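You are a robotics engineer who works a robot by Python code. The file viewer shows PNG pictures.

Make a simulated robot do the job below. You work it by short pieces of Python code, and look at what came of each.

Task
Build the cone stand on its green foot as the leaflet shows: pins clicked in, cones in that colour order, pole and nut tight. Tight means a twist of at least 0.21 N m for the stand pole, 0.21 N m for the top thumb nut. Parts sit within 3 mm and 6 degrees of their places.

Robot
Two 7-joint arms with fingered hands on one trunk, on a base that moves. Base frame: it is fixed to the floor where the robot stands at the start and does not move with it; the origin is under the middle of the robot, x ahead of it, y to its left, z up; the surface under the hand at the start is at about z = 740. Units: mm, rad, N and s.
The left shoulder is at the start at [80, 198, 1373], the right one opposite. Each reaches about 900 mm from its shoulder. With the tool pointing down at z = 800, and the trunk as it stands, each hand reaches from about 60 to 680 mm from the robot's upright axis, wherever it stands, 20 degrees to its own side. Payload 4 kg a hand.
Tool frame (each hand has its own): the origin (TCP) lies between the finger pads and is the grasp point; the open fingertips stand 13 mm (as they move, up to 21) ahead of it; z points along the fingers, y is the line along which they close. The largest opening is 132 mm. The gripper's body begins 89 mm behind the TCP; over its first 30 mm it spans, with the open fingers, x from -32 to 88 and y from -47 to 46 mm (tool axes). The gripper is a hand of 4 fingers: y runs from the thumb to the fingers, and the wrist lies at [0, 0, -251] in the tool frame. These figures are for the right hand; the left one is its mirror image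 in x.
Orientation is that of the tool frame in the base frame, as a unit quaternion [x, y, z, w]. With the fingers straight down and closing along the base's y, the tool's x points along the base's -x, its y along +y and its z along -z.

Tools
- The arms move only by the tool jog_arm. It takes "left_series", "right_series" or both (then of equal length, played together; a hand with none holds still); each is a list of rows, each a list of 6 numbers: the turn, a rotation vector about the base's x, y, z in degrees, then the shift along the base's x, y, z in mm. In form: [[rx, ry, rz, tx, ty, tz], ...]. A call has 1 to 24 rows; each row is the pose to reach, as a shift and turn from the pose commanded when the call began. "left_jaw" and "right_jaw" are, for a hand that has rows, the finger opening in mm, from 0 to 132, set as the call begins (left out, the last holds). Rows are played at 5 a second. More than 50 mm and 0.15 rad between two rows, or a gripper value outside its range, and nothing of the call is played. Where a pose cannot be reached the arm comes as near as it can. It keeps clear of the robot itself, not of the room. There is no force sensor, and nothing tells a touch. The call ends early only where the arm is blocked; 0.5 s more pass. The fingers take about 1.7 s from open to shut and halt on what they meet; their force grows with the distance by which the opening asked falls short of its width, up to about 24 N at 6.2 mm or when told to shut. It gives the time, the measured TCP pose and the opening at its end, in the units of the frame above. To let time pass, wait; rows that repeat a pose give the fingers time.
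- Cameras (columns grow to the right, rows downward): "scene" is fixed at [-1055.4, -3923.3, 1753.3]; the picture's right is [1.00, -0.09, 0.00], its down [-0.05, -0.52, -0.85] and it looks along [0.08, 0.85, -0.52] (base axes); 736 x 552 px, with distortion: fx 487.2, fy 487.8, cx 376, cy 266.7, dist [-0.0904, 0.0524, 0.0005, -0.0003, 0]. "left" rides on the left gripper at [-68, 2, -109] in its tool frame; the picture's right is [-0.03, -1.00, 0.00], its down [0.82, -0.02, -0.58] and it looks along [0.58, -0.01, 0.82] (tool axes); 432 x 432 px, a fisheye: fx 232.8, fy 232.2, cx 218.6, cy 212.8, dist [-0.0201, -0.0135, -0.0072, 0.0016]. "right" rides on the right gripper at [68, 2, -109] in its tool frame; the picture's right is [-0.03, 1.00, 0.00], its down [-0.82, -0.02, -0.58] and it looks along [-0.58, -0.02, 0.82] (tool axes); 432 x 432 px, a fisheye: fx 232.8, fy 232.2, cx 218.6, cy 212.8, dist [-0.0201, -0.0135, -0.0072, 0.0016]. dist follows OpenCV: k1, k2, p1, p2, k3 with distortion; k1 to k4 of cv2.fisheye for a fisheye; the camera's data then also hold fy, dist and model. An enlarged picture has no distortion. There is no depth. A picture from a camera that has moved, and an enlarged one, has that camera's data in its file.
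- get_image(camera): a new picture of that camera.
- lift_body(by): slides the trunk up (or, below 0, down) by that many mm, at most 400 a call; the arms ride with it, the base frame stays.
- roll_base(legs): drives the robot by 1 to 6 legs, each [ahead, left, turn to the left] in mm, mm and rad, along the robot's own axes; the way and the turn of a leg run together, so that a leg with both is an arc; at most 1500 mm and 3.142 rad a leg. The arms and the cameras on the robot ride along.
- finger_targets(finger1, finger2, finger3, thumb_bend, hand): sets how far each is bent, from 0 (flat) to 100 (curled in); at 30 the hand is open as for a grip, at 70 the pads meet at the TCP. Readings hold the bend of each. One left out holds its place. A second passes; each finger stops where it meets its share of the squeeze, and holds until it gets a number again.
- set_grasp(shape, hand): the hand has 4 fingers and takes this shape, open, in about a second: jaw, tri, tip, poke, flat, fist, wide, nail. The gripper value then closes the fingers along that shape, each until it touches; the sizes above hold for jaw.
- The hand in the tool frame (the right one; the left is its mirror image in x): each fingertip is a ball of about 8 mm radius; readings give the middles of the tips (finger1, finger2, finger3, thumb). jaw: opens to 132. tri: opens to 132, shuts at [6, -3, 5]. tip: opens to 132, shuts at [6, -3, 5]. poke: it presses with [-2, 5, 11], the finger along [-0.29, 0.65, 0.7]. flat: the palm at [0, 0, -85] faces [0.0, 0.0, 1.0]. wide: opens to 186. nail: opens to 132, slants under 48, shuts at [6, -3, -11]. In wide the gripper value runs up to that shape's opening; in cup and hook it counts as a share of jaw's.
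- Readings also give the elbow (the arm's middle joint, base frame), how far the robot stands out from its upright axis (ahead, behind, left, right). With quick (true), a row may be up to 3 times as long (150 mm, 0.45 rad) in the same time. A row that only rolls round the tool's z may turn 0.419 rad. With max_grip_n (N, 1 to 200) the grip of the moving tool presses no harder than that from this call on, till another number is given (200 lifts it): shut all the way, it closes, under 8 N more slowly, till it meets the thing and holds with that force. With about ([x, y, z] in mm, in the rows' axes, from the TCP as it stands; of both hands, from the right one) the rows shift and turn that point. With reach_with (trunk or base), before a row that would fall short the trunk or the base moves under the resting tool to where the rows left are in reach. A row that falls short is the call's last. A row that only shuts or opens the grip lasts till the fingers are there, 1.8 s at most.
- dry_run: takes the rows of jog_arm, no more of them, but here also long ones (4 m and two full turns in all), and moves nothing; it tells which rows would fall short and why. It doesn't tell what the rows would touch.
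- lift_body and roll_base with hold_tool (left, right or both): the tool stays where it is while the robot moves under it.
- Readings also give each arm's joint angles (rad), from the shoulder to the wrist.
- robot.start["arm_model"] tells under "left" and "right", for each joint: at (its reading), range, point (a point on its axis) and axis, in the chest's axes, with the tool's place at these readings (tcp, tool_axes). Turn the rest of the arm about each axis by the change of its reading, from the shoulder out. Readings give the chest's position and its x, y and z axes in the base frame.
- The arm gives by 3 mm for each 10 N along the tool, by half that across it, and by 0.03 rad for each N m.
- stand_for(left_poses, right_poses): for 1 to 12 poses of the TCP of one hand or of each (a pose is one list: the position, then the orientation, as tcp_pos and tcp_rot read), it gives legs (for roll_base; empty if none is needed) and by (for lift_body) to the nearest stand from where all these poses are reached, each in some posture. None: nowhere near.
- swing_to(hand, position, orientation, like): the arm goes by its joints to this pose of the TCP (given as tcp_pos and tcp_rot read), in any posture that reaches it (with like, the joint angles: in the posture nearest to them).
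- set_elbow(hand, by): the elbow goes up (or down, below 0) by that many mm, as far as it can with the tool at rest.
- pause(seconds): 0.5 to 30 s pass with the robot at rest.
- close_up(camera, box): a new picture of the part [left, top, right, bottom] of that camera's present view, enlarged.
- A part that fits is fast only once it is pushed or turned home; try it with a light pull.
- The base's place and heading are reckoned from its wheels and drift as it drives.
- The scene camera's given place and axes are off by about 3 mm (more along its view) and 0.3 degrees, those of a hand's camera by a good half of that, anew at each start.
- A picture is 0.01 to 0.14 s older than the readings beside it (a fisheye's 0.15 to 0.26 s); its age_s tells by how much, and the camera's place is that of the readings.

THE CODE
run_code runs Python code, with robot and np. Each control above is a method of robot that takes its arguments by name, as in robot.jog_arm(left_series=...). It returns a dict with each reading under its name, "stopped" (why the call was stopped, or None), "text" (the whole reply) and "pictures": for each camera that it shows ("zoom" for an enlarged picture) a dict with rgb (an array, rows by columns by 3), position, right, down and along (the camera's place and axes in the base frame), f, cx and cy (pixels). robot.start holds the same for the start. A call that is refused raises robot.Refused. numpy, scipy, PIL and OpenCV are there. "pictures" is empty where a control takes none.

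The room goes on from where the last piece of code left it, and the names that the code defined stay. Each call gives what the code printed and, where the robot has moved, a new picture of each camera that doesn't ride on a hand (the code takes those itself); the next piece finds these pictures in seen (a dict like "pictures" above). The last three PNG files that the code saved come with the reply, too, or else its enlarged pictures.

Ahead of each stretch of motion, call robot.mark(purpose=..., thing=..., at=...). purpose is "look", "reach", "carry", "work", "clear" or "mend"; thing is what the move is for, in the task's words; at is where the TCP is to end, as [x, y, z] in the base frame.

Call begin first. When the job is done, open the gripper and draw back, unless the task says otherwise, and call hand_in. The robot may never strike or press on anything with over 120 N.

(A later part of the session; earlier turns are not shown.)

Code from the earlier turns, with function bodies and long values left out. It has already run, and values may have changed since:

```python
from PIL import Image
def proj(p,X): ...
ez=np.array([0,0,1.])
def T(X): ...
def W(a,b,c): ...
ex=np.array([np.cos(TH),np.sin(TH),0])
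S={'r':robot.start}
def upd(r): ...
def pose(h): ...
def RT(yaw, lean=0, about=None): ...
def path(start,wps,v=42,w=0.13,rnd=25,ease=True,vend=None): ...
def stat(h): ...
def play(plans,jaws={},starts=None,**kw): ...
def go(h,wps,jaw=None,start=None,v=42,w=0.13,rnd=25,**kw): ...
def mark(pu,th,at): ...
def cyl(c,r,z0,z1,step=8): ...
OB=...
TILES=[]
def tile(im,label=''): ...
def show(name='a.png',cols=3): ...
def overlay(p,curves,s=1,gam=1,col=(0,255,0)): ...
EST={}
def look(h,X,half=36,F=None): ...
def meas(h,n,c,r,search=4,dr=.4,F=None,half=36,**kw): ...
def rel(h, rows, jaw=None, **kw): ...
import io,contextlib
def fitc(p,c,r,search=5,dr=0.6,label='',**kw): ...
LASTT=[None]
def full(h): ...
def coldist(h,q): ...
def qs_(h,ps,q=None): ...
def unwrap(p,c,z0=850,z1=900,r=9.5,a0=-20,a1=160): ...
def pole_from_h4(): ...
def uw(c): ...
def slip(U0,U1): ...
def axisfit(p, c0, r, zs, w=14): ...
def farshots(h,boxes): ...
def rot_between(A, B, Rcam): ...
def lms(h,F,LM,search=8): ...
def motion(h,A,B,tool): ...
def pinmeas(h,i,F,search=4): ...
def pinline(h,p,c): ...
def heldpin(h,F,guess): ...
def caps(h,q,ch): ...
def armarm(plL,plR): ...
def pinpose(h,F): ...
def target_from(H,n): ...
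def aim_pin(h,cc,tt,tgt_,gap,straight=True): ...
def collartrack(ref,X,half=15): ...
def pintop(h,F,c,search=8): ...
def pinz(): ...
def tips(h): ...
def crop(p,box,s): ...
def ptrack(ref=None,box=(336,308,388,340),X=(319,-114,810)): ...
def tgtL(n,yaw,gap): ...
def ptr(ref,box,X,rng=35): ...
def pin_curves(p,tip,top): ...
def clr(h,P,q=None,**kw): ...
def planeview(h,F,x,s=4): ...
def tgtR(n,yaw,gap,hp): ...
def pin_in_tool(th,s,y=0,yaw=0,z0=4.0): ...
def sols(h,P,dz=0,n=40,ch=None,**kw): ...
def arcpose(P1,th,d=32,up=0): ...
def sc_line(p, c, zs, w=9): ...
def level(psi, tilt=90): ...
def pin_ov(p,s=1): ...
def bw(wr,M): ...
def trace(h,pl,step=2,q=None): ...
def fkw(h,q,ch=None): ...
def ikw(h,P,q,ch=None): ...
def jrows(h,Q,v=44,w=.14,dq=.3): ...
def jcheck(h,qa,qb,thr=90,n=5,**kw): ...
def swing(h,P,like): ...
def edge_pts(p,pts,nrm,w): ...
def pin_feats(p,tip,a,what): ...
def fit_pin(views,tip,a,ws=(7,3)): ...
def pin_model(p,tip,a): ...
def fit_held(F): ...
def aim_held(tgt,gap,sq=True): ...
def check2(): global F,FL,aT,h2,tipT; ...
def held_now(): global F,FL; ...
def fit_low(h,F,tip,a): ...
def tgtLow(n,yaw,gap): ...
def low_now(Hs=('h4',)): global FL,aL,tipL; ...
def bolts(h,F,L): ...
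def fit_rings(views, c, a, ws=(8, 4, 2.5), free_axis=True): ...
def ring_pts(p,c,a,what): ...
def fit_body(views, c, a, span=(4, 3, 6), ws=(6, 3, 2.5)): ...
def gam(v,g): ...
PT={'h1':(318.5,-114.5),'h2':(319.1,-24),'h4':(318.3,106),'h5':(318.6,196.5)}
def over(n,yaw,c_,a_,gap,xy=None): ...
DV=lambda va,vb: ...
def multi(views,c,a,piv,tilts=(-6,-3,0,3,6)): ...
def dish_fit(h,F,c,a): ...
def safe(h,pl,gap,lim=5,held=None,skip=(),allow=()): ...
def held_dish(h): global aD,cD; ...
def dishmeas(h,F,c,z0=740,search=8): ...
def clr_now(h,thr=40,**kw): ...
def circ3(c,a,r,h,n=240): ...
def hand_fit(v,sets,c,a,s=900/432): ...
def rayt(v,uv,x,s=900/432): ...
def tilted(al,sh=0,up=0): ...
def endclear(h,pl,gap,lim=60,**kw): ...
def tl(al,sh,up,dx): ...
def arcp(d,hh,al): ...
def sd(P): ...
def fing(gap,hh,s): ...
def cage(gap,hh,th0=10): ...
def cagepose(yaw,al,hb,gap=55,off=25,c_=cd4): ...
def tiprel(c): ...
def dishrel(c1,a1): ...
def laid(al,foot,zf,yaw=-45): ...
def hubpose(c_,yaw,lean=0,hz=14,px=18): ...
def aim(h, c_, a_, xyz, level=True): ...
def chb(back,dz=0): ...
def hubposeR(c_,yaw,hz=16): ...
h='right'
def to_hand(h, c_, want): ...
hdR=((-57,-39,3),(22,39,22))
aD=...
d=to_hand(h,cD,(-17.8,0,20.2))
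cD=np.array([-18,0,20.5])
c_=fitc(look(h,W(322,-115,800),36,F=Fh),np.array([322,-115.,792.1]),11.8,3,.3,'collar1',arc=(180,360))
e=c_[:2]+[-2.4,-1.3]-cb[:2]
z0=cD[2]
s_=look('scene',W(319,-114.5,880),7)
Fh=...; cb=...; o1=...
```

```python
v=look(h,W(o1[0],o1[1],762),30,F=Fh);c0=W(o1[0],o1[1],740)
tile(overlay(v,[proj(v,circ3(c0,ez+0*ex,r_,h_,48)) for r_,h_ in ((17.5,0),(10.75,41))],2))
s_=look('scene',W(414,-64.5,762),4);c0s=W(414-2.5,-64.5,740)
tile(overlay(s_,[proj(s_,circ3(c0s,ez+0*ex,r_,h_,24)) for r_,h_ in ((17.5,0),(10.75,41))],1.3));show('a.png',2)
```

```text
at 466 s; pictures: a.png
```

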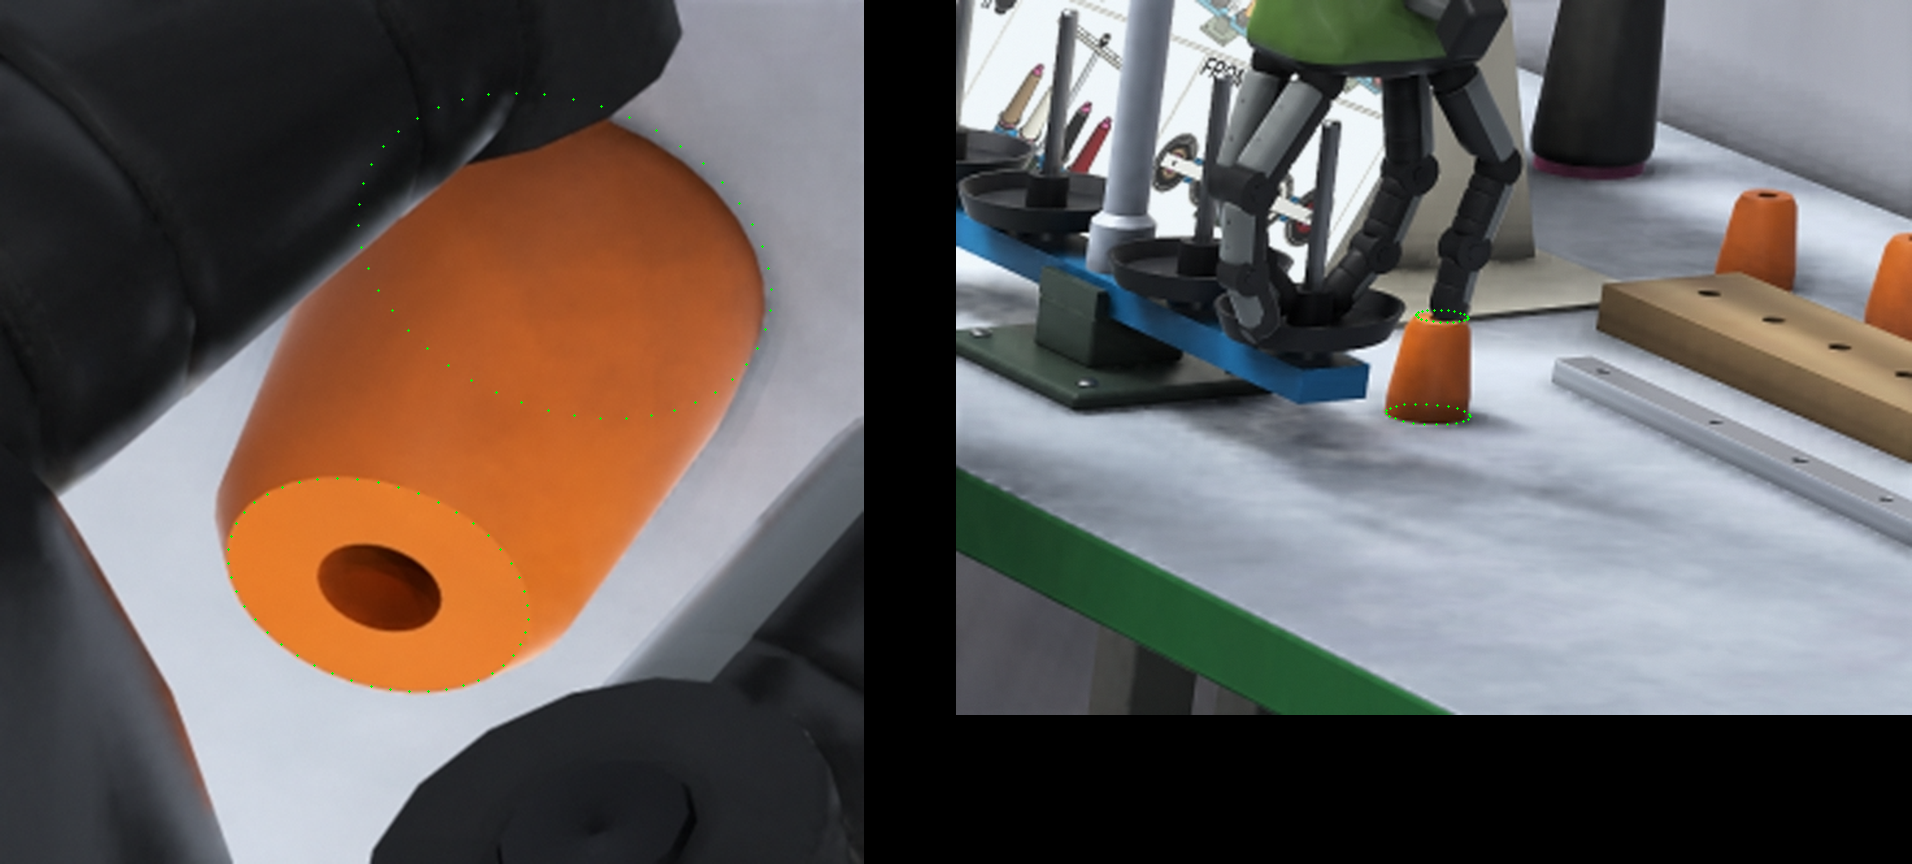

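```python
for n in PT: OB['dish'+n]=cyl(PT[n],39,792,803)
pr,Mr=pose(h);mark('clear','black dish',pr+W(10,0,100))
upd(robot.finger_targets(finger2=60,finger3=60,hand=h))
go(h,[(pr+ez*80,None),(pr+W(10,0,100),RT(-80))],v=36,rnd=8)
def pinlean(h,F,c):
    b=fitc(look(h,W(c[0],c[1],810),26,F=F),np.array([c[0],c[1],810.1]),9.0,5,0.2,'hub',gam=.5)
    t=pintop(h,F,(b[0],b[1],878),4);return b,t
F=full(h);b,t=pinlean(h,F,(321,-115));print(t-b);show('a.png',2)
```

```text
right T [ 329.82 -132.37  915.3 ] yaw -79.85 z [ -0.17  -0.16 -57.3 ] gap 73.2 q [-0.07 -0.19  0.54  1.51  2.25  2.37 -1.  ] chest [-111.19   42.7  1425.2 ] t 468.2 None
hub 321.11 -115.50 z810.1 r8.97
top 319.33 -116.78 z878.0 r4.00
[-1.78 -1.28 67.9 ]
at 469 s; pictures: scene, a.png
```

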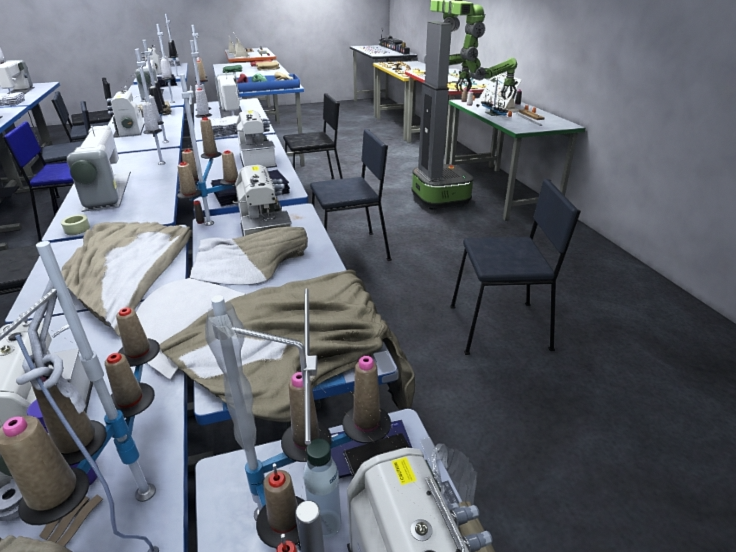

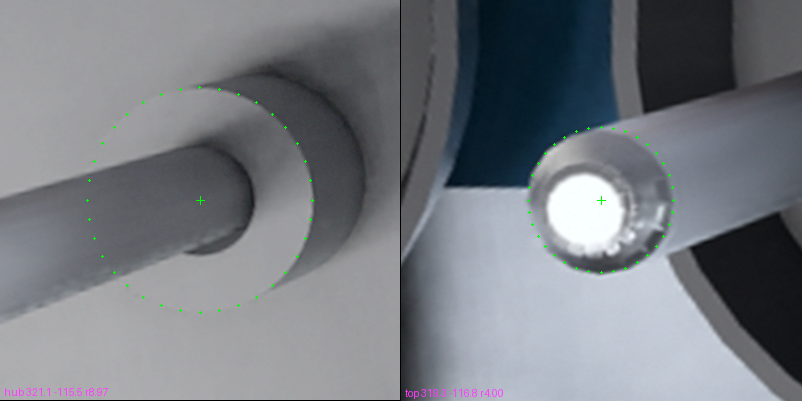

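```python
LEAN={'h1':np.array([-1.8,-1.3])}
def orpose(h,c_,yaw,hz=26):
    M_=RT(yaw);return W(c_[0],c_[1],740+hz)-M_@np.array([-18 if h=='right' else 18,0,5.5]),M_
PR=orpose('right',o1,-45,45);PL=orpose('left',(400,548),-50,75)
plR=path(pose('right'),[(W(400,-100,912),RT(-58)),(PR[0]+ez*45,PR[1]),PR],v=36,rnd=14)
plL=path(pose('left'),[(W(280,240,945),RT(-65)),(W(370,480,930),RT(-52)),(PL[0]+ez*30,PL[1]),PL],v=46,rnd=20)
ok=safe('right',plR,48,skip=('or1',))&safe('left',plL,55);armarm(plL,plR)
if ok:
    mark('reach','orange holders',orpose('right',o1,-45)[0]);play({'left':plL,'right':plR},{'left':48,'right':48},max_grip_n=14)
    FR=full('right');o1=meas('right','or1',o1,4.4,search=5,dr=.3,F=FR);FL=full('left');o4=meas('left','or4',(400,548,781),4.4,search=14,dr=.3,F=FL)
    tile(Image.fromarray(FR['rgb']).resize((700,700)));tile(Image.fromarray(FL['rgb']).resize((700,700)));show('a.png',2)
```

```text
right 9 rows; col 135 q [-0.16  0.4   0.1   0.86  2.65  1.63 -1.11] {'pin1s': (19, 'fing', 1), 'dishh1': (25, 'fing', 8)}
every row is in reach
left 16 rows; col 93 q [ 0.65  0.76 -0.09  0.6   0.44 -1.52 -2.65] {'brown': (25, 'fing', 15)}
every row is in reach
arm-arm (177, 0)
left T [390.62 563.13 817.9 ] yaw -50.30 z [  0.04  -0.16 -57.3 ] gap 48.6 q [ 0.66  0.72 -0.02  0.61  0.46 -1.55 -2.65] chest [-107.34   42.03 1420.3 ] t 473.0 None
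right T [429.38 -76.31 791.5 ] yaw -45.37 z [ -0.04   0.16 -57.3 ] gap 48.8 q [-0.17  0.36  0.14  0.9   2.64  1.67 -1.11] chest [-107.34   42.03 1420.3 ] t 473.0 None
or1 417.91 -65.37 z781.0 r4.46
or4 399.89 557.50 z781.0 r4.44
at 474 s; pictures: scene, a.png
```

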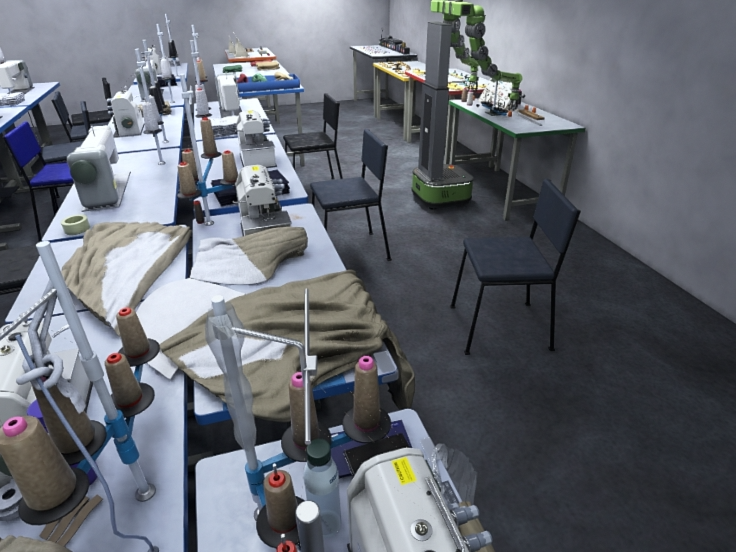

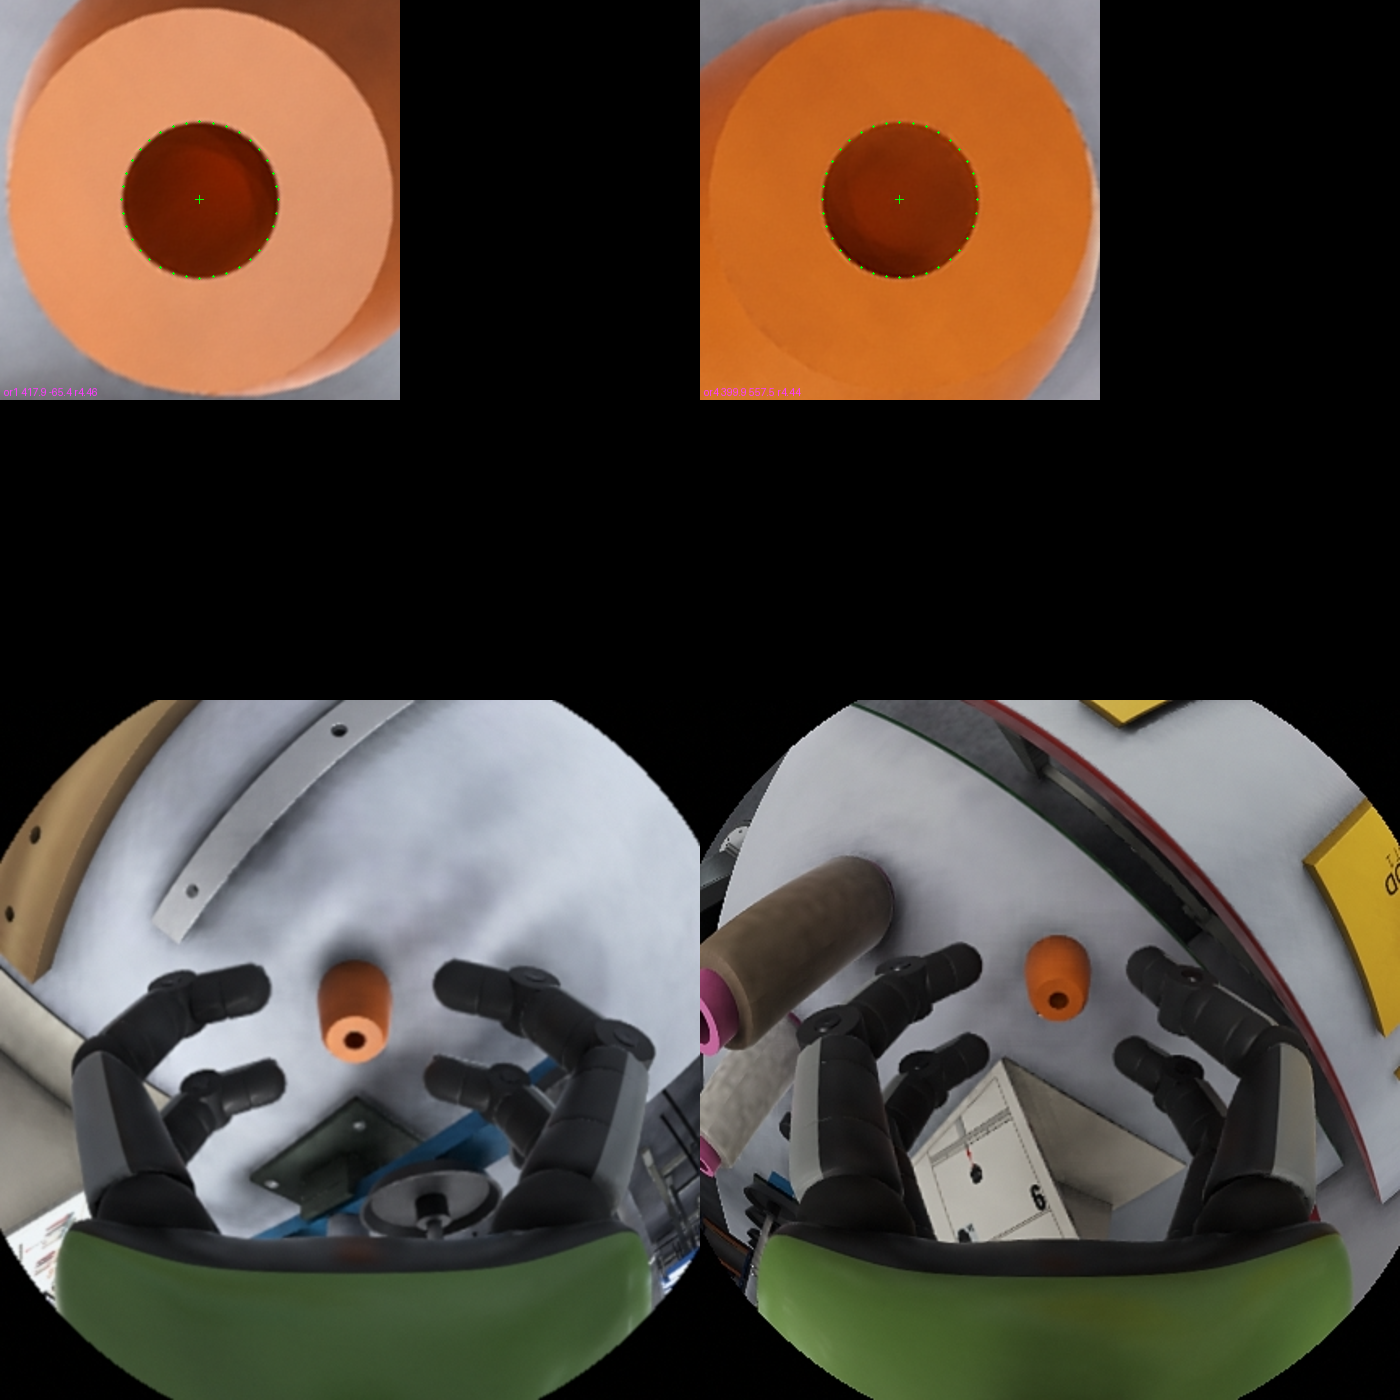

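```python
upd(robot.finger_targets(finger1=53,finger2=55,finger3=55,thumb_bend=53,hand='right'))
PR=aim('right',np.array([-18,0,31.5]),None,(o1[0],o1[1],740),level=False);PL=aim('left',np.array([18,0,31.5]),None,(o4[0],o4[1],740),level=False)
plL=path(pose('left'),[(PL[0]+ez*28,PL[1]),PL],v=20,rnd=6);plR=path(pose('right'),[(PR[0]+ez*14,PR[1]),PR],v=8,rnd=3)
if safe('right',plR,52,skip=('or1',))&safe('left',plL,50): play({'left':plL,'right':plR})
OV=lambda va:[(va,[('arc',4.42,41.0,(-170,170)),('arc',10.75,41.0,(-70,70)),('arc',10.75,41.0,(130,230)),('arc',17.1,0.6,(-50,50))])]
HO={'right':[np.array([-18,0,31.5]),np.array([0,0,-1.])],'left':[np.array([18,0,31.5]),np.array([0,0,-1.])]}
def held_or(h):
    Fh=full(h);p0,M=EST[h];c,a=p0+M@HO[h][0],M@HO[h][1];va=look(h,c+a*24,42,F=Fh);n0=len(TILES)
    with contextlib.redirect_stdout(io.StringIO()): c2_,a2=fit_body([(va,OV(va)[0][1][:3])],c,a)
    del TILES[n0:];c=c2_+41*a2-41*a
    c,a=multi(OV(va),c,a,41);HO[h]=[M.T@(c-p0),M.T@a];print(h,'holder',T(c),'lean',np.degrees(T(a))[:2],'in hand',*HO[h]);return Fh,T(c)
held_or('right');held_or('left');tips('right');tips('left');show('a.png',2)
```

```text
right 5 rows; col 207 q [-0.17  0.43  0.07  0.81  2.69  1.56 -1.07] {'dishh1': (19, 'fing', 4)}
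every row is in reach
left 4 rows; col 275 q [ 0.67  0.86 -0.17  0.41  0.36 -1.28 -2.77] {'brown': (16, 'fing', 3)}
left hand would fall short: row 2, 3, 4, 5 (row 2: the arm is stretched; short by 9.0 mm and 0.0 rad; the last pose is in reach with the trunk moved by -150.0 mm; with reach_with the robot looks for a place from which the rows are in reach)
fit rms 0.4788924798038263 sd [0.04 0.05 0.09 0.12 0.13]
right holder [422.51 -69.63 762.43] lean [-6.24  1.45] in hand [-9.75 -0.26 28.79] [-0.1   0.06 -0.99]
fit rms 0.6766246553836073 sd [0.06 0.06 0.12 0.17 0.14]
left holder [397.33 551.24 785.41] lean [-0.7  -0.07] in hand [15.03  2.97 33.2 ] [-0.01  0.01 -1.  ]
right tips [[17.9, 24.8, -0.4], [-17.4, 23.1, -0.4], [-18.3, -21.7, -1.3], [19.0, -21.9, -6.9]]
left tips [[-17.7, 32.3, 4.7], [18.4, 32.0, 5.3], [18.2, -32.3, 4.6], [-18.8, -32.7, 4.8]]
at 475 s; pictures: scene, a.png
```

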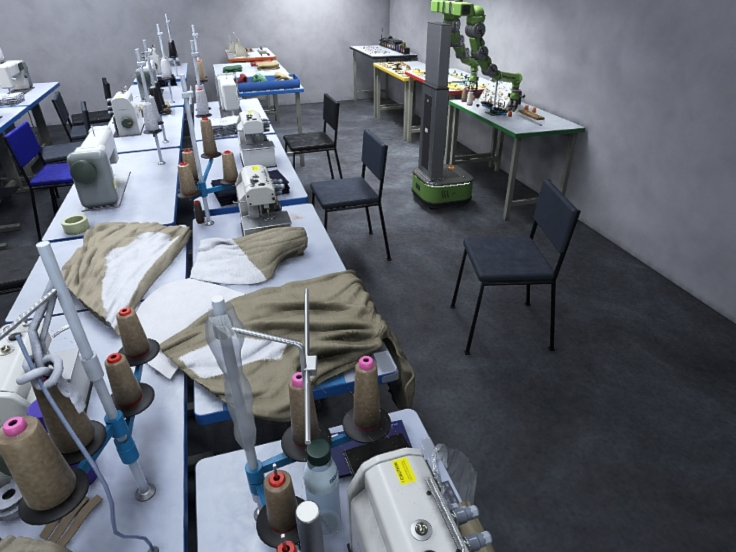

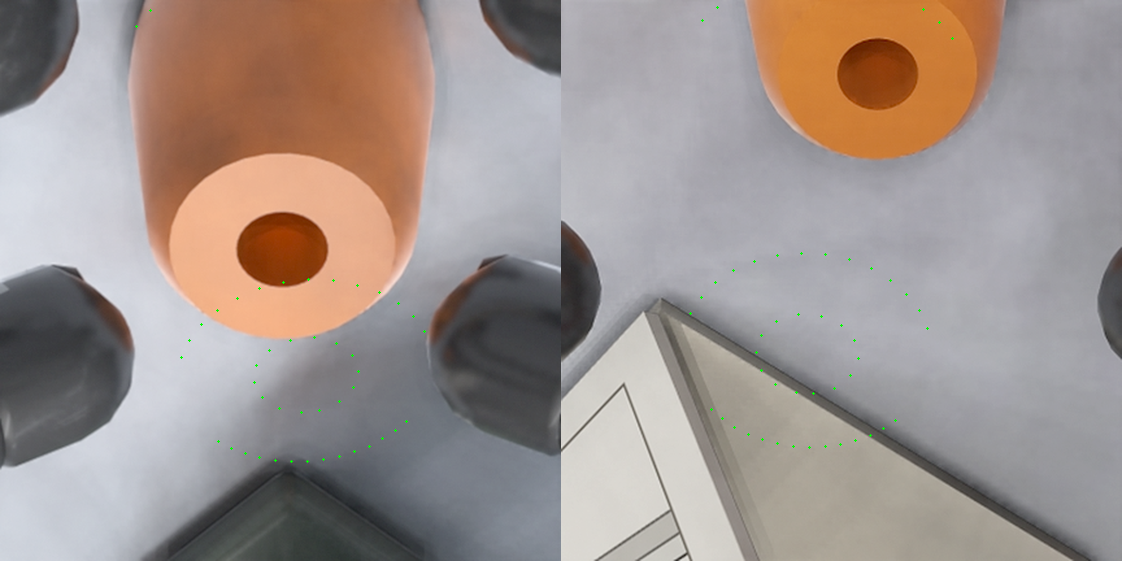

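```python
upd(robot.lift_body(by=-40,hold_tool='right'));LASTT[0]=S['r']['time'];stat('left');stat('right')
FR=full('right');o1=meas('right','or1',o1,4.4,search=5,dr=.3,F=FR);FL=full('left');o4=meas('left','or4',o4,4.4,search=5,dr=.3,F=FL);TILES.clear()
PR=aim('right',np.array([-18,0,31.5]),None,(o1[0],o1[1],740),level=False);PL=aim('left',np.array([18,0,31.5]),None,(o4[0],o4[1],740),level=False)
plL=path(pose('left'),[PL],v=5);plR=path(pose('right'),[PR],v=9)
if safe('right',plR,52,skip=('or1',))&safe('left',plL,50):
    play({'left':plL,'right':plR})
    HO={'right':[np.array([-18,0,31.5]),np.array([0,0,-1.])],'left':[np.array([18,0,31.5]),np.array([0,0,-1.])]}
    held_or('right');held_or('left');tips('right');tips('left');show('a.png',2)
```

```text
left T [391.01 562.12 778.4 ] yaw -50.30 z [  0.04  -0.16 -57.3 ] gap 48.6 q [ 0.66  0.74 -0.07  0.63  0.46 -1.54 -2.65] chest [-108.65   41.71 1381.9 ] t 476.6 None
right T [429.38 -76.31 790.4 ] yaw -45.37 z [ -0.04   0.16 -57.3 ] gap 56.8 q [-0.17  0.27  0.26  0.98  2.57  1.84 -1.19] chest [-108.65   41.71 1381.9 ] t 476.6 None
or1 417.73 -64.90 z781.0 r4.44
or4 399.82 556.70 z781.0 r4.44
right 4 rows; col 195 q [-0.17  0.33  0.2   0.92  2.61  1.74 -1.15] {'dishh1': (18, 'fing', 3)}
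every row is in reach
left 4 rows; col 271 q [ 0.67  0.85 -0.14  0.5   0.41 -1.43 -2.71] {'brown': (29, 'fing', 1)}
every row is in reach
left T [388.92 570.49 769.7 ] yaw -50.30 z [  0.04  -0.16 -57.3 ] gap 48.6 q [ 0.67  0.83 -0.13  0.52  0.41 -1.44 -2.71] chest [-108.33   41.74 1381.8 ] t 477.9 None
right T [430.38 -77.35 774.  ] yaw -45.37 z [ -0.04   0.16 -57.3 ] gap 56.8 q [-0.16  0.32  0.21  0.93  2.61  1.75 -1.16] chest [-108.33   41.74 1381.8 ] t 477.9 None
fit rms 0.18634943275316862 sd [0.04 0.04 0.07 0.09 0.11]
right holder [417.52 -65.46 742.39] lean [ 0.48 -0.42] in hand [-18.13   0.29  31.19] [ 0.01 -0.   -1.  ]
fit rms 0.035035003323586895 sd [0.04 0.05 0.07 0.1  0.12]
left holder [400.07 557.38 740.24] lean [-0.18  0.47] in hand [18.26  0.51 29.86] [-0.01 -0.   -1.  ]
right tips [[17.5, 34.8, 4.9], [-18.0, 33.1, 4.7], [-18.3, -33.0, 4.4], [18.7, -35.5, 5.0]]
left tips [[-17.7, 32.3, 4.7], [18.4, 32.0, 5.3], [18.2, -32.3, 4.6], [-18.8, -32.7, 4.8]]
at 478 s; pictures: scene, a.png
```

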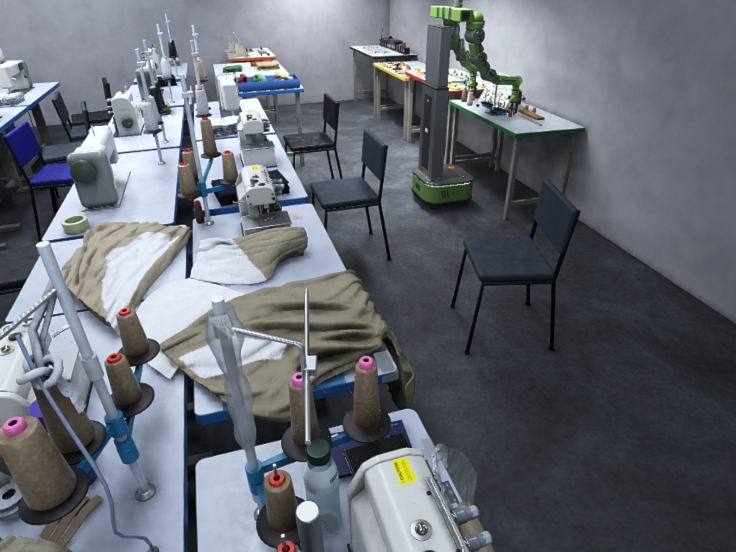

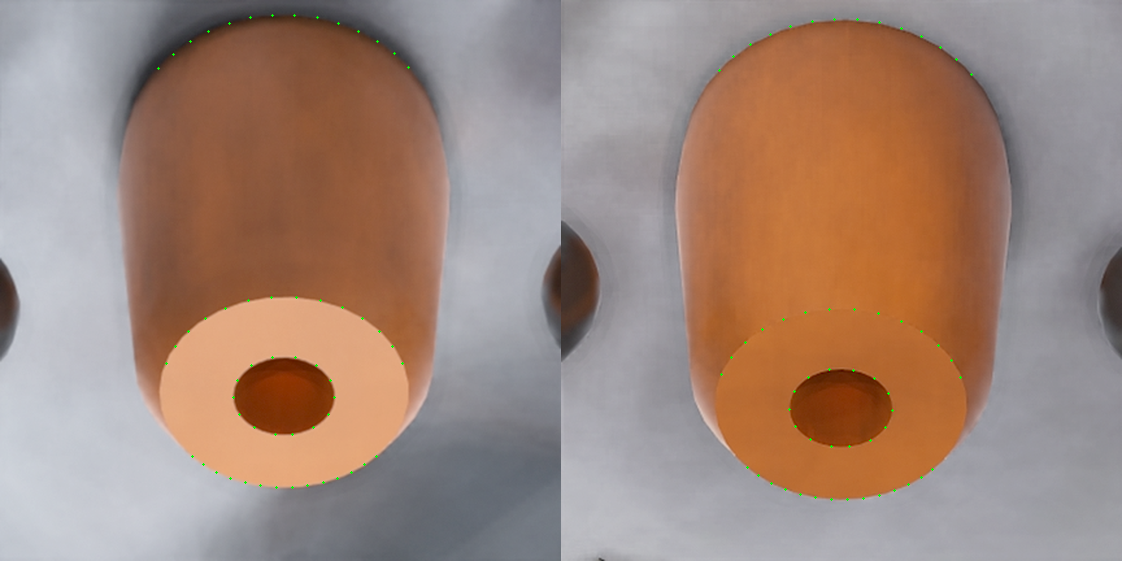

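```python
for h in ('right','left'): upd(robot.finger_targets(finger2=65,finger3=65,hand=h));tips(h)
mark('carry','orange holders',W(334,-128,842))
upd(robot.jog_arm(left_series=[[0,0,0,0,0,z] for z in (6,16,26)],right_series=[[0,0,0,0,0,z] for z in (6,16,26)]))
held_or('right');held_or('left');tips('right');tips('left');show('a.png',2)
```

```text
right tips [[17.5, 34.8, 4.9], [-17.5, 21.7, 6.0], [-17.7, -20.8, 7.1], [18.7, -35.5, 5.0]]
left tips [[-17.7, 32.3, 4.7], [18.0, 21.0, 7.6], [18.5, -19.5, 5.8], [-18.8, -32.7, 4.8]]
fit rms 0.21515158558438402 sd [0.04 0.04 0.07 0.09 0.11]
right holder [417.36 -64.84 766.57] lean [ 0.41 -0.25] in hand [-17.89  -0.27  30.95] [ 0.01 -0.   -1.  ]
fit rms 0.1515774156872545 sd [0.04 0.04 0.07 0.09 0.11]
left holder [400.15 556.2  766.14] lean [-0.24  0.39] in hand [18.19  0.12 30.4 ] [-0.01  0.   -1.  ]
right tips [[17.5, 34.8, 4.9], [-18.5, 19.1, 6.2], [-18.1, -20.7, 6.5], [18.7, -35.5, 5.0]]
left tips [[-17.7, 32.3, 4.7], [18.7, 21.7, 5.7], [18.5, -19.5, 5.8], [-18.8, -32.7, 4.8]]
at 483 s; pictures: scene, a.png
```

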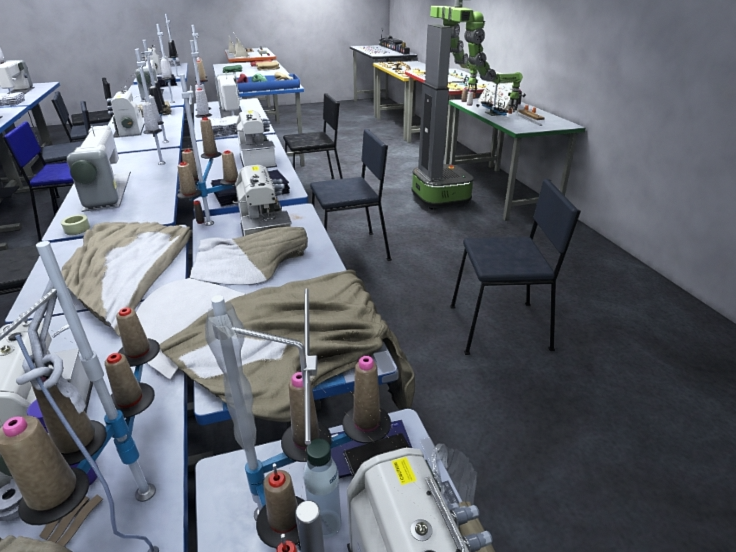

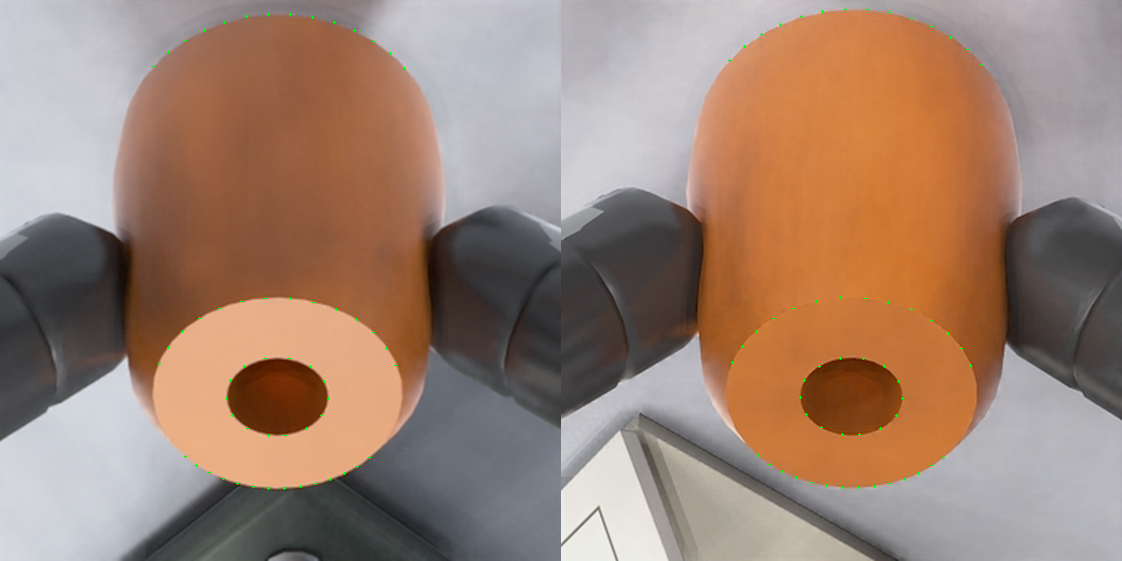

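```python
hoR=((-36,-18,-11),(0,18,32));hoL=((0,-18,-11),(36,18,32))
PR=over('h1',-45,*HO['right'],14,xy=(319.8,-116.5));PL=over('h5',-70,*HO['left'],14,xy=(323,197.5))
pR,pL=pose('right')[0],pose('left')[0]
plR=path(pose('right'),[(pR+W(-5,-5,135),None),(PR[0]+ez*12,PR[1]),PR],v=30,rnd=14)
plL=path(pose('left'),[(pL+W(0,-10,125),None),(W(360,380,948),RT(-58)),(PL[0]+ez*14,PL[1]),PL],v=44,rnd=16)
ok=safe('right',plR,50,held=hoR,skip=('or1',))&safe('left',plL,50,held=hoL);armarm(plL,plR)
if ok:
    play({'left':plL,'right':plR});FR,cR=held_or('right');FL,cL=held_or('left');TILES.clear()
    def hub(h,F,c): return fitc(look(h,W(c[0],c[1],810),26,F=F),np.array([c[0],c[1],810.1]),9.0,5,0.2,'hub',gam=.5)
    bR=hub('right',FR,(321,-115.5));bL=hub('left',FL,(321.5,197))
    for h,F,b in (('right',FR,bR),('left',FL,bL)):
        v=look(h,W(b[0],b[1],855),40,F=F);tile(overlay(v,[proj(v,np.array([W(b[0],b[1],z) for z in range(810,881,5)]))],1.5,gam=.8))
    show('a.png',2)
```

```text
right 10 rows; col 116 q [-0.08 -0.3   0.83  1.43  2.12  2.55 -1.73] {'pin1s': (13, 'held', 9), 'dishh1': (33, 'fing', 0)}
every row is in reach
left 13 rows; col 111 q [-0.07 -0.31  0.77  1.52  1.08 -2.62 -1.64] {'brown': (29, 'fing', 0), 'pin5s': (19, 'held', 12)}
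every row is in reach
arm-arm (218, 12)
left T [312.64 215.88 927.5 ] yaw -69.98 z [  0.12   0.66 -57.3 ] gap 49.1 q [-0.08 -0.4   0.9   1.45  1.01 -2.55 -1.7 ] chest [-110.68   41.35 1382.7 ] t 486.5 None
right T [ 329.96 -132.19  927.  ] yaw -44.79 z [  0.    0.  -57.3] gap 56.8 q [-0.07 -0.29  0.82  1.44  2.1   2.58 -1.76] chest [-110.68   41.35 1382.7 ] t 486.5 None
fit rms 0.18566288772965578 sd [0.04 0.04 0.07 0.09 0.1 ]
right holder [ 318.   -119.69  895.68] lean [0.4  0.03] in hand [-17.81  -0.2   31.13] [ 0.01 -0.01 -1.  ]
fit rms 0.12059012608772408 sd [0.04 0.04 0.07 0.1  0.1 ]
left holder [318.91 199.92 896.12] lean [-0.18 -0.52] in hand [18.35  0.05 30.49] [-0.01  0.   -1.  ]
hub 320.28 -115.81 z810.1 r8.98
hub 321.77 198.03 z810.1 r9.00
at 487 s; pictures: scene, a.png
```

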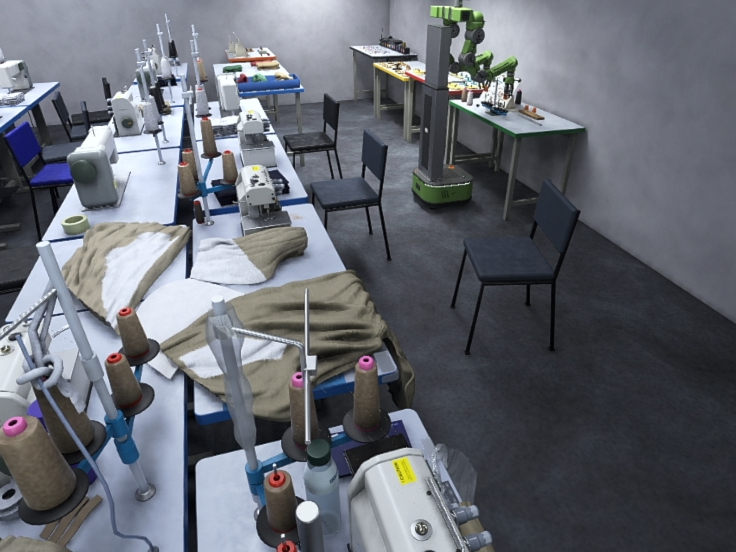

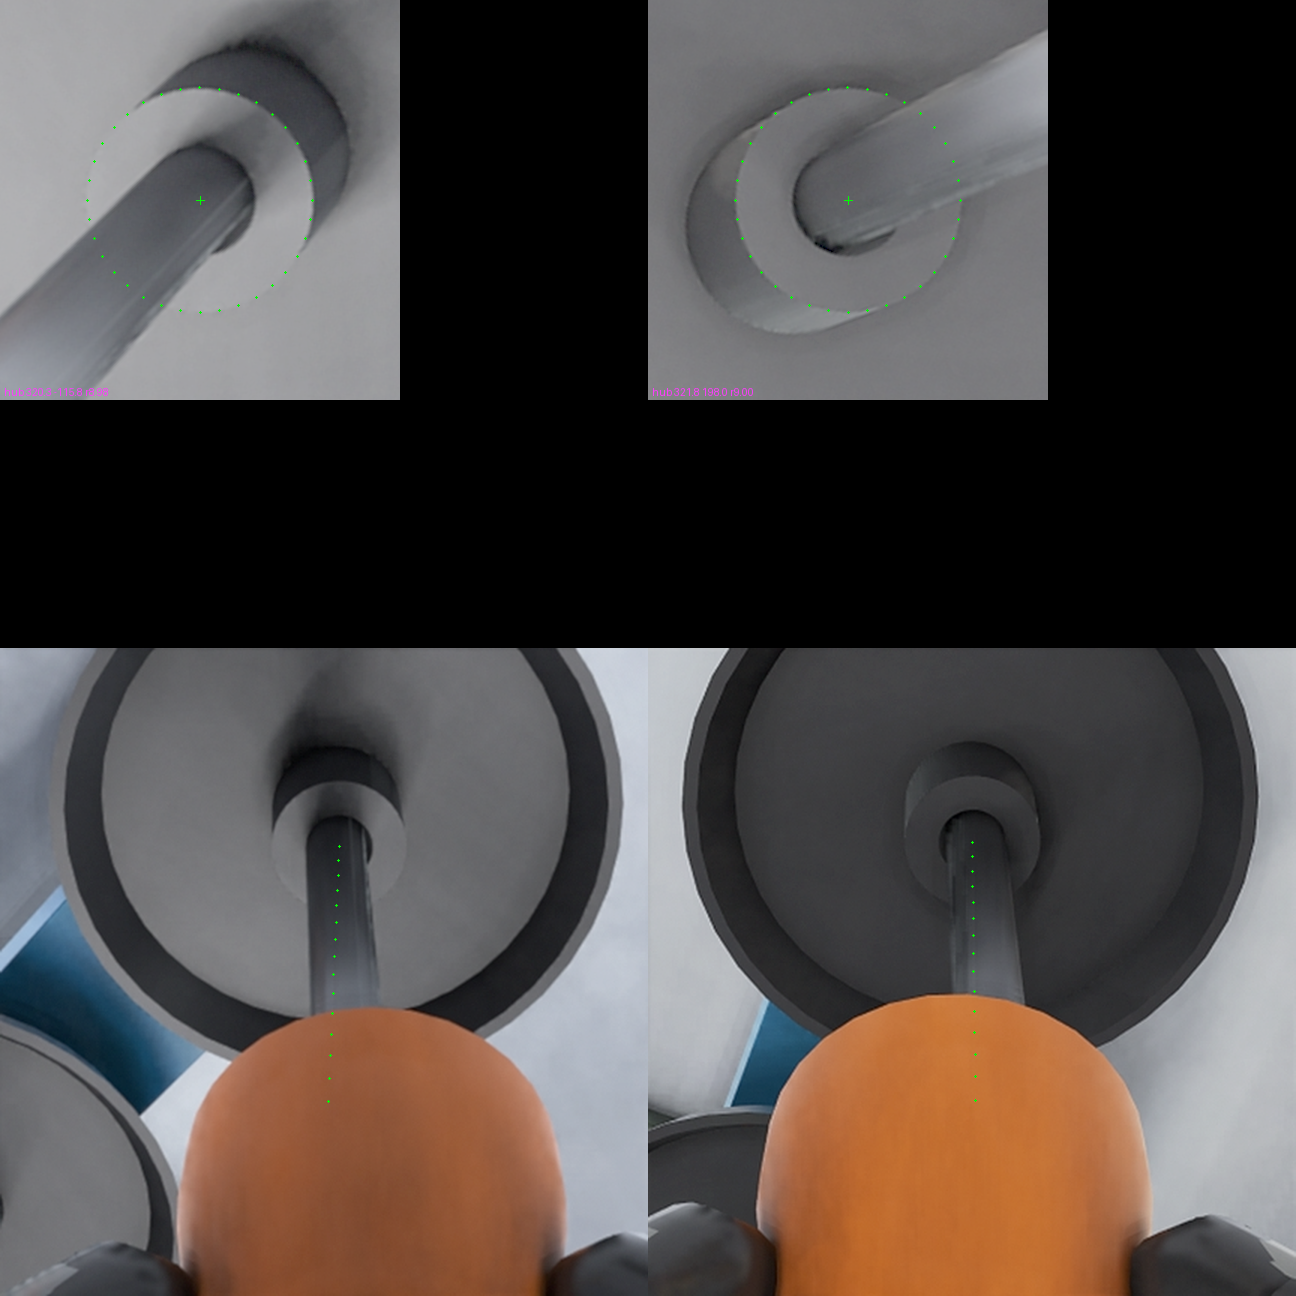

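```python
LEAN['h5']=np.array([1.9,.7])
def rel2(rows,**kw):
    n=max(len(v) for v in rows.values())
    r=upd(robot.jog_arm(**{h+'_series':[[0,0,0]+[float(x) for x in W(*r_)] for r_ in v+[v[-1]]*(n-len(v))] for h,v in rows.items()},**kw));t=r['text'].split('time:')[0]
    if t.strip() or r['stopped']:print('!!',t,r['stopped'])
    return r
def err_or(h,n,b):
    F,c=held_or(h);TILES.clear();b=hub(h,F,b);TILES.clear();e=b[:2]+LEAN[n]-c[:2];print('  err',e);return e,c,b
eR=bR[:2]+LEAN['h1']-cR[:2];eL=bL[:2]+LEAN['h5']-cL[:2]
rel2({'right':[[*eR*.8,(884-cR[2])*.5],[*eR,884-cR[2]]],'left':[[*eL*.8,(884-cL[2])*.5],[*eL,884-cL[2]]]})
eR,cR,bR=err_or('right','h1',bR);eL,cL,bL=err_or('left','h5',bL);zR,zL=HO['right'][0][2],HO['left'][0][2]
if max(np.hypot(*eR),np.hypot(*eL))<3:
    rel2({'right':[[*eR,z] for z in (-2,-6,-10.5)],'left':[[*eL,z] for z in (-2,-6,-10.5)]})
    FR,cR=held_or('right');FL,cL=held_or('left');print(HO['right'][0][2]-zR,HO['left'][0][2]-zL)
tile(look('scene',W(319,40,870),14));show('a.png',2)
```

```text
fit rms 0.2296778410061327 sd [0.05 0.04 0.07 0.09 0.12]
right holder [ 319.84 -116.35  884.44] lean [0.36 0.05] in hand [-17.8   -0.2   31.13] [ 0.01 -0.01 -1.  ]
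hub 321.45 -115.07 z810.1 r8.97
  err [-0.19 -0.02]
fit rms 0.2297465226701232 sd [0.04 0.04 0.07 0.09 0.1 ]
left holder [325.93 196.9  883.29] lean [-0.26 -0.48] in hand [18.33  0.04 30.49] [-0.  0. -1.]
hub 323.16 197.47 z810.1 r9.00
  err [-0.87  1.27]
fit rms 0.21712971702760286 sd [0.04 0.04 0.07 0.09 0.11]
right holder [ 319.27 -117.43  874.15] lean [0.42 0.11] in hand [-17.82  -0.15  31.17] [ 0.01 -0.01 -1.  ]
camera/readings differ [0.6  4.03 1.45]
fit rms 0.21543158228351822 sd [0.05 0.05 0.07 0.11 0.11]
left holder [324.73 197.9  872.75] lean [ 0.43 -1.92] in hand [17.73  0.1  30.56] [ 0.02  0.   -1.  ]
0.036146221222093544 0.07143022834556945
at 490 s; pictures: scene, a.png
```

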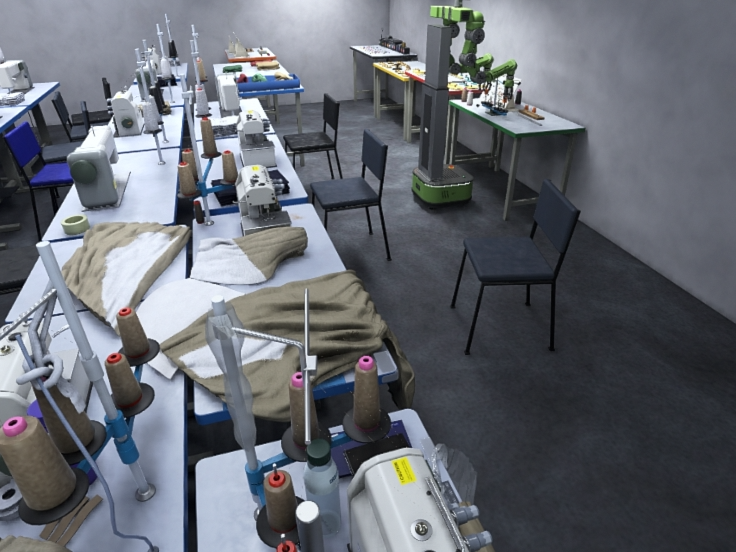

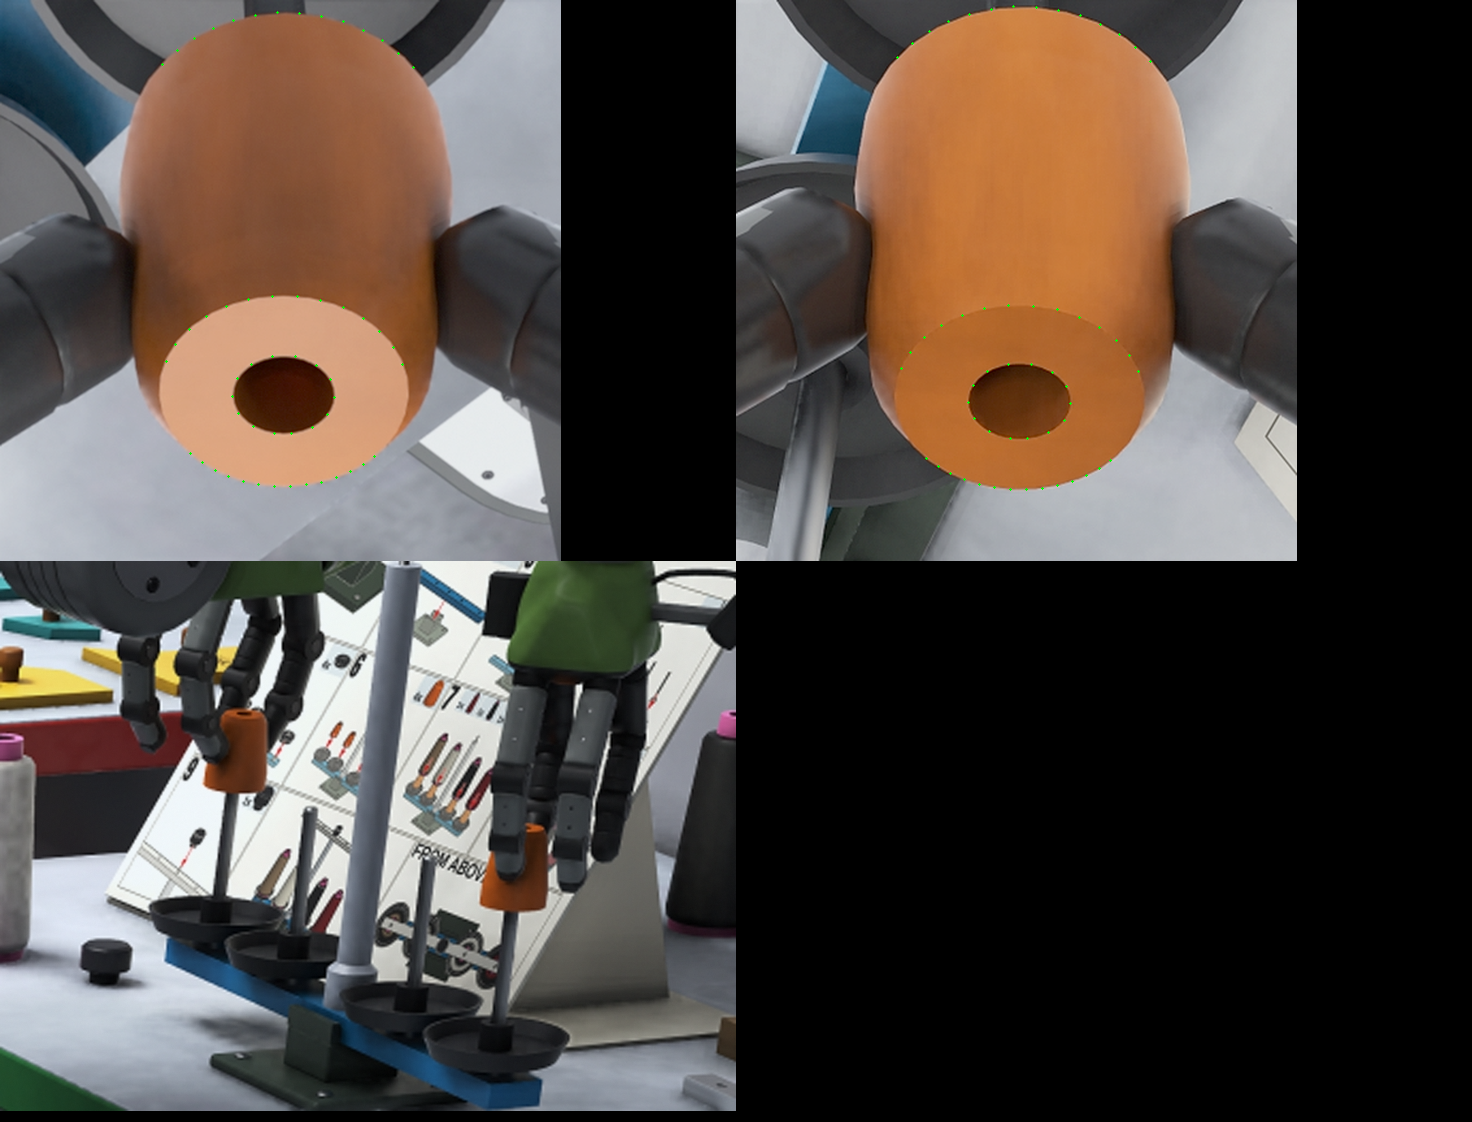

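```python
fr=[.08,.25,.45,.65,.83,.95,1]
rel2({'right':[[1.6*f,1.2*f,(812.5-cR[2])*f] for f in fr],'left':[[-2.0*f-.2,-.6*f+.8,(812.5-cL[2])*f] for f in fr]})
FR,cR=held_or('right');FL,cL=held_or('left');tips('right');tips('left');tile(look('scene',W(319,40,850),14));show('a.png',2)
```

```text
fit rms 0.22980820779378208 sd [0.04 0.04 0.07 0.09 0.1 ]
right holder [ 321.66 -115.75  810.55] lean [-1.52 -0.48] in hand [-17.28  -1.06  30.76] [-0.01  0.02 -1.  ]
fit rms 0.19401840871697268 sd [0.04 0.05 0.08 0.1  0.11]
left holder [321.46 198.63 814.28] lean [-0.32  0.18] in hand [18.6   0.13 30.4 ] [-0.02  0.   -1.  ]
right tips [[17.5, 34.8, 4.9], [-18.5, 19.1, 6.2], [-18.1, -20.7, 6.5], [18.7, -35.5, 5.0]]
left tips [[-17.7, 32.3, 4.7], [18.7, 21.7, 5.7], [18.5, -19.5, 5.8], [-18.8, -32.7, 4.8]]
at 492 s; pictures: scene, a.png
```

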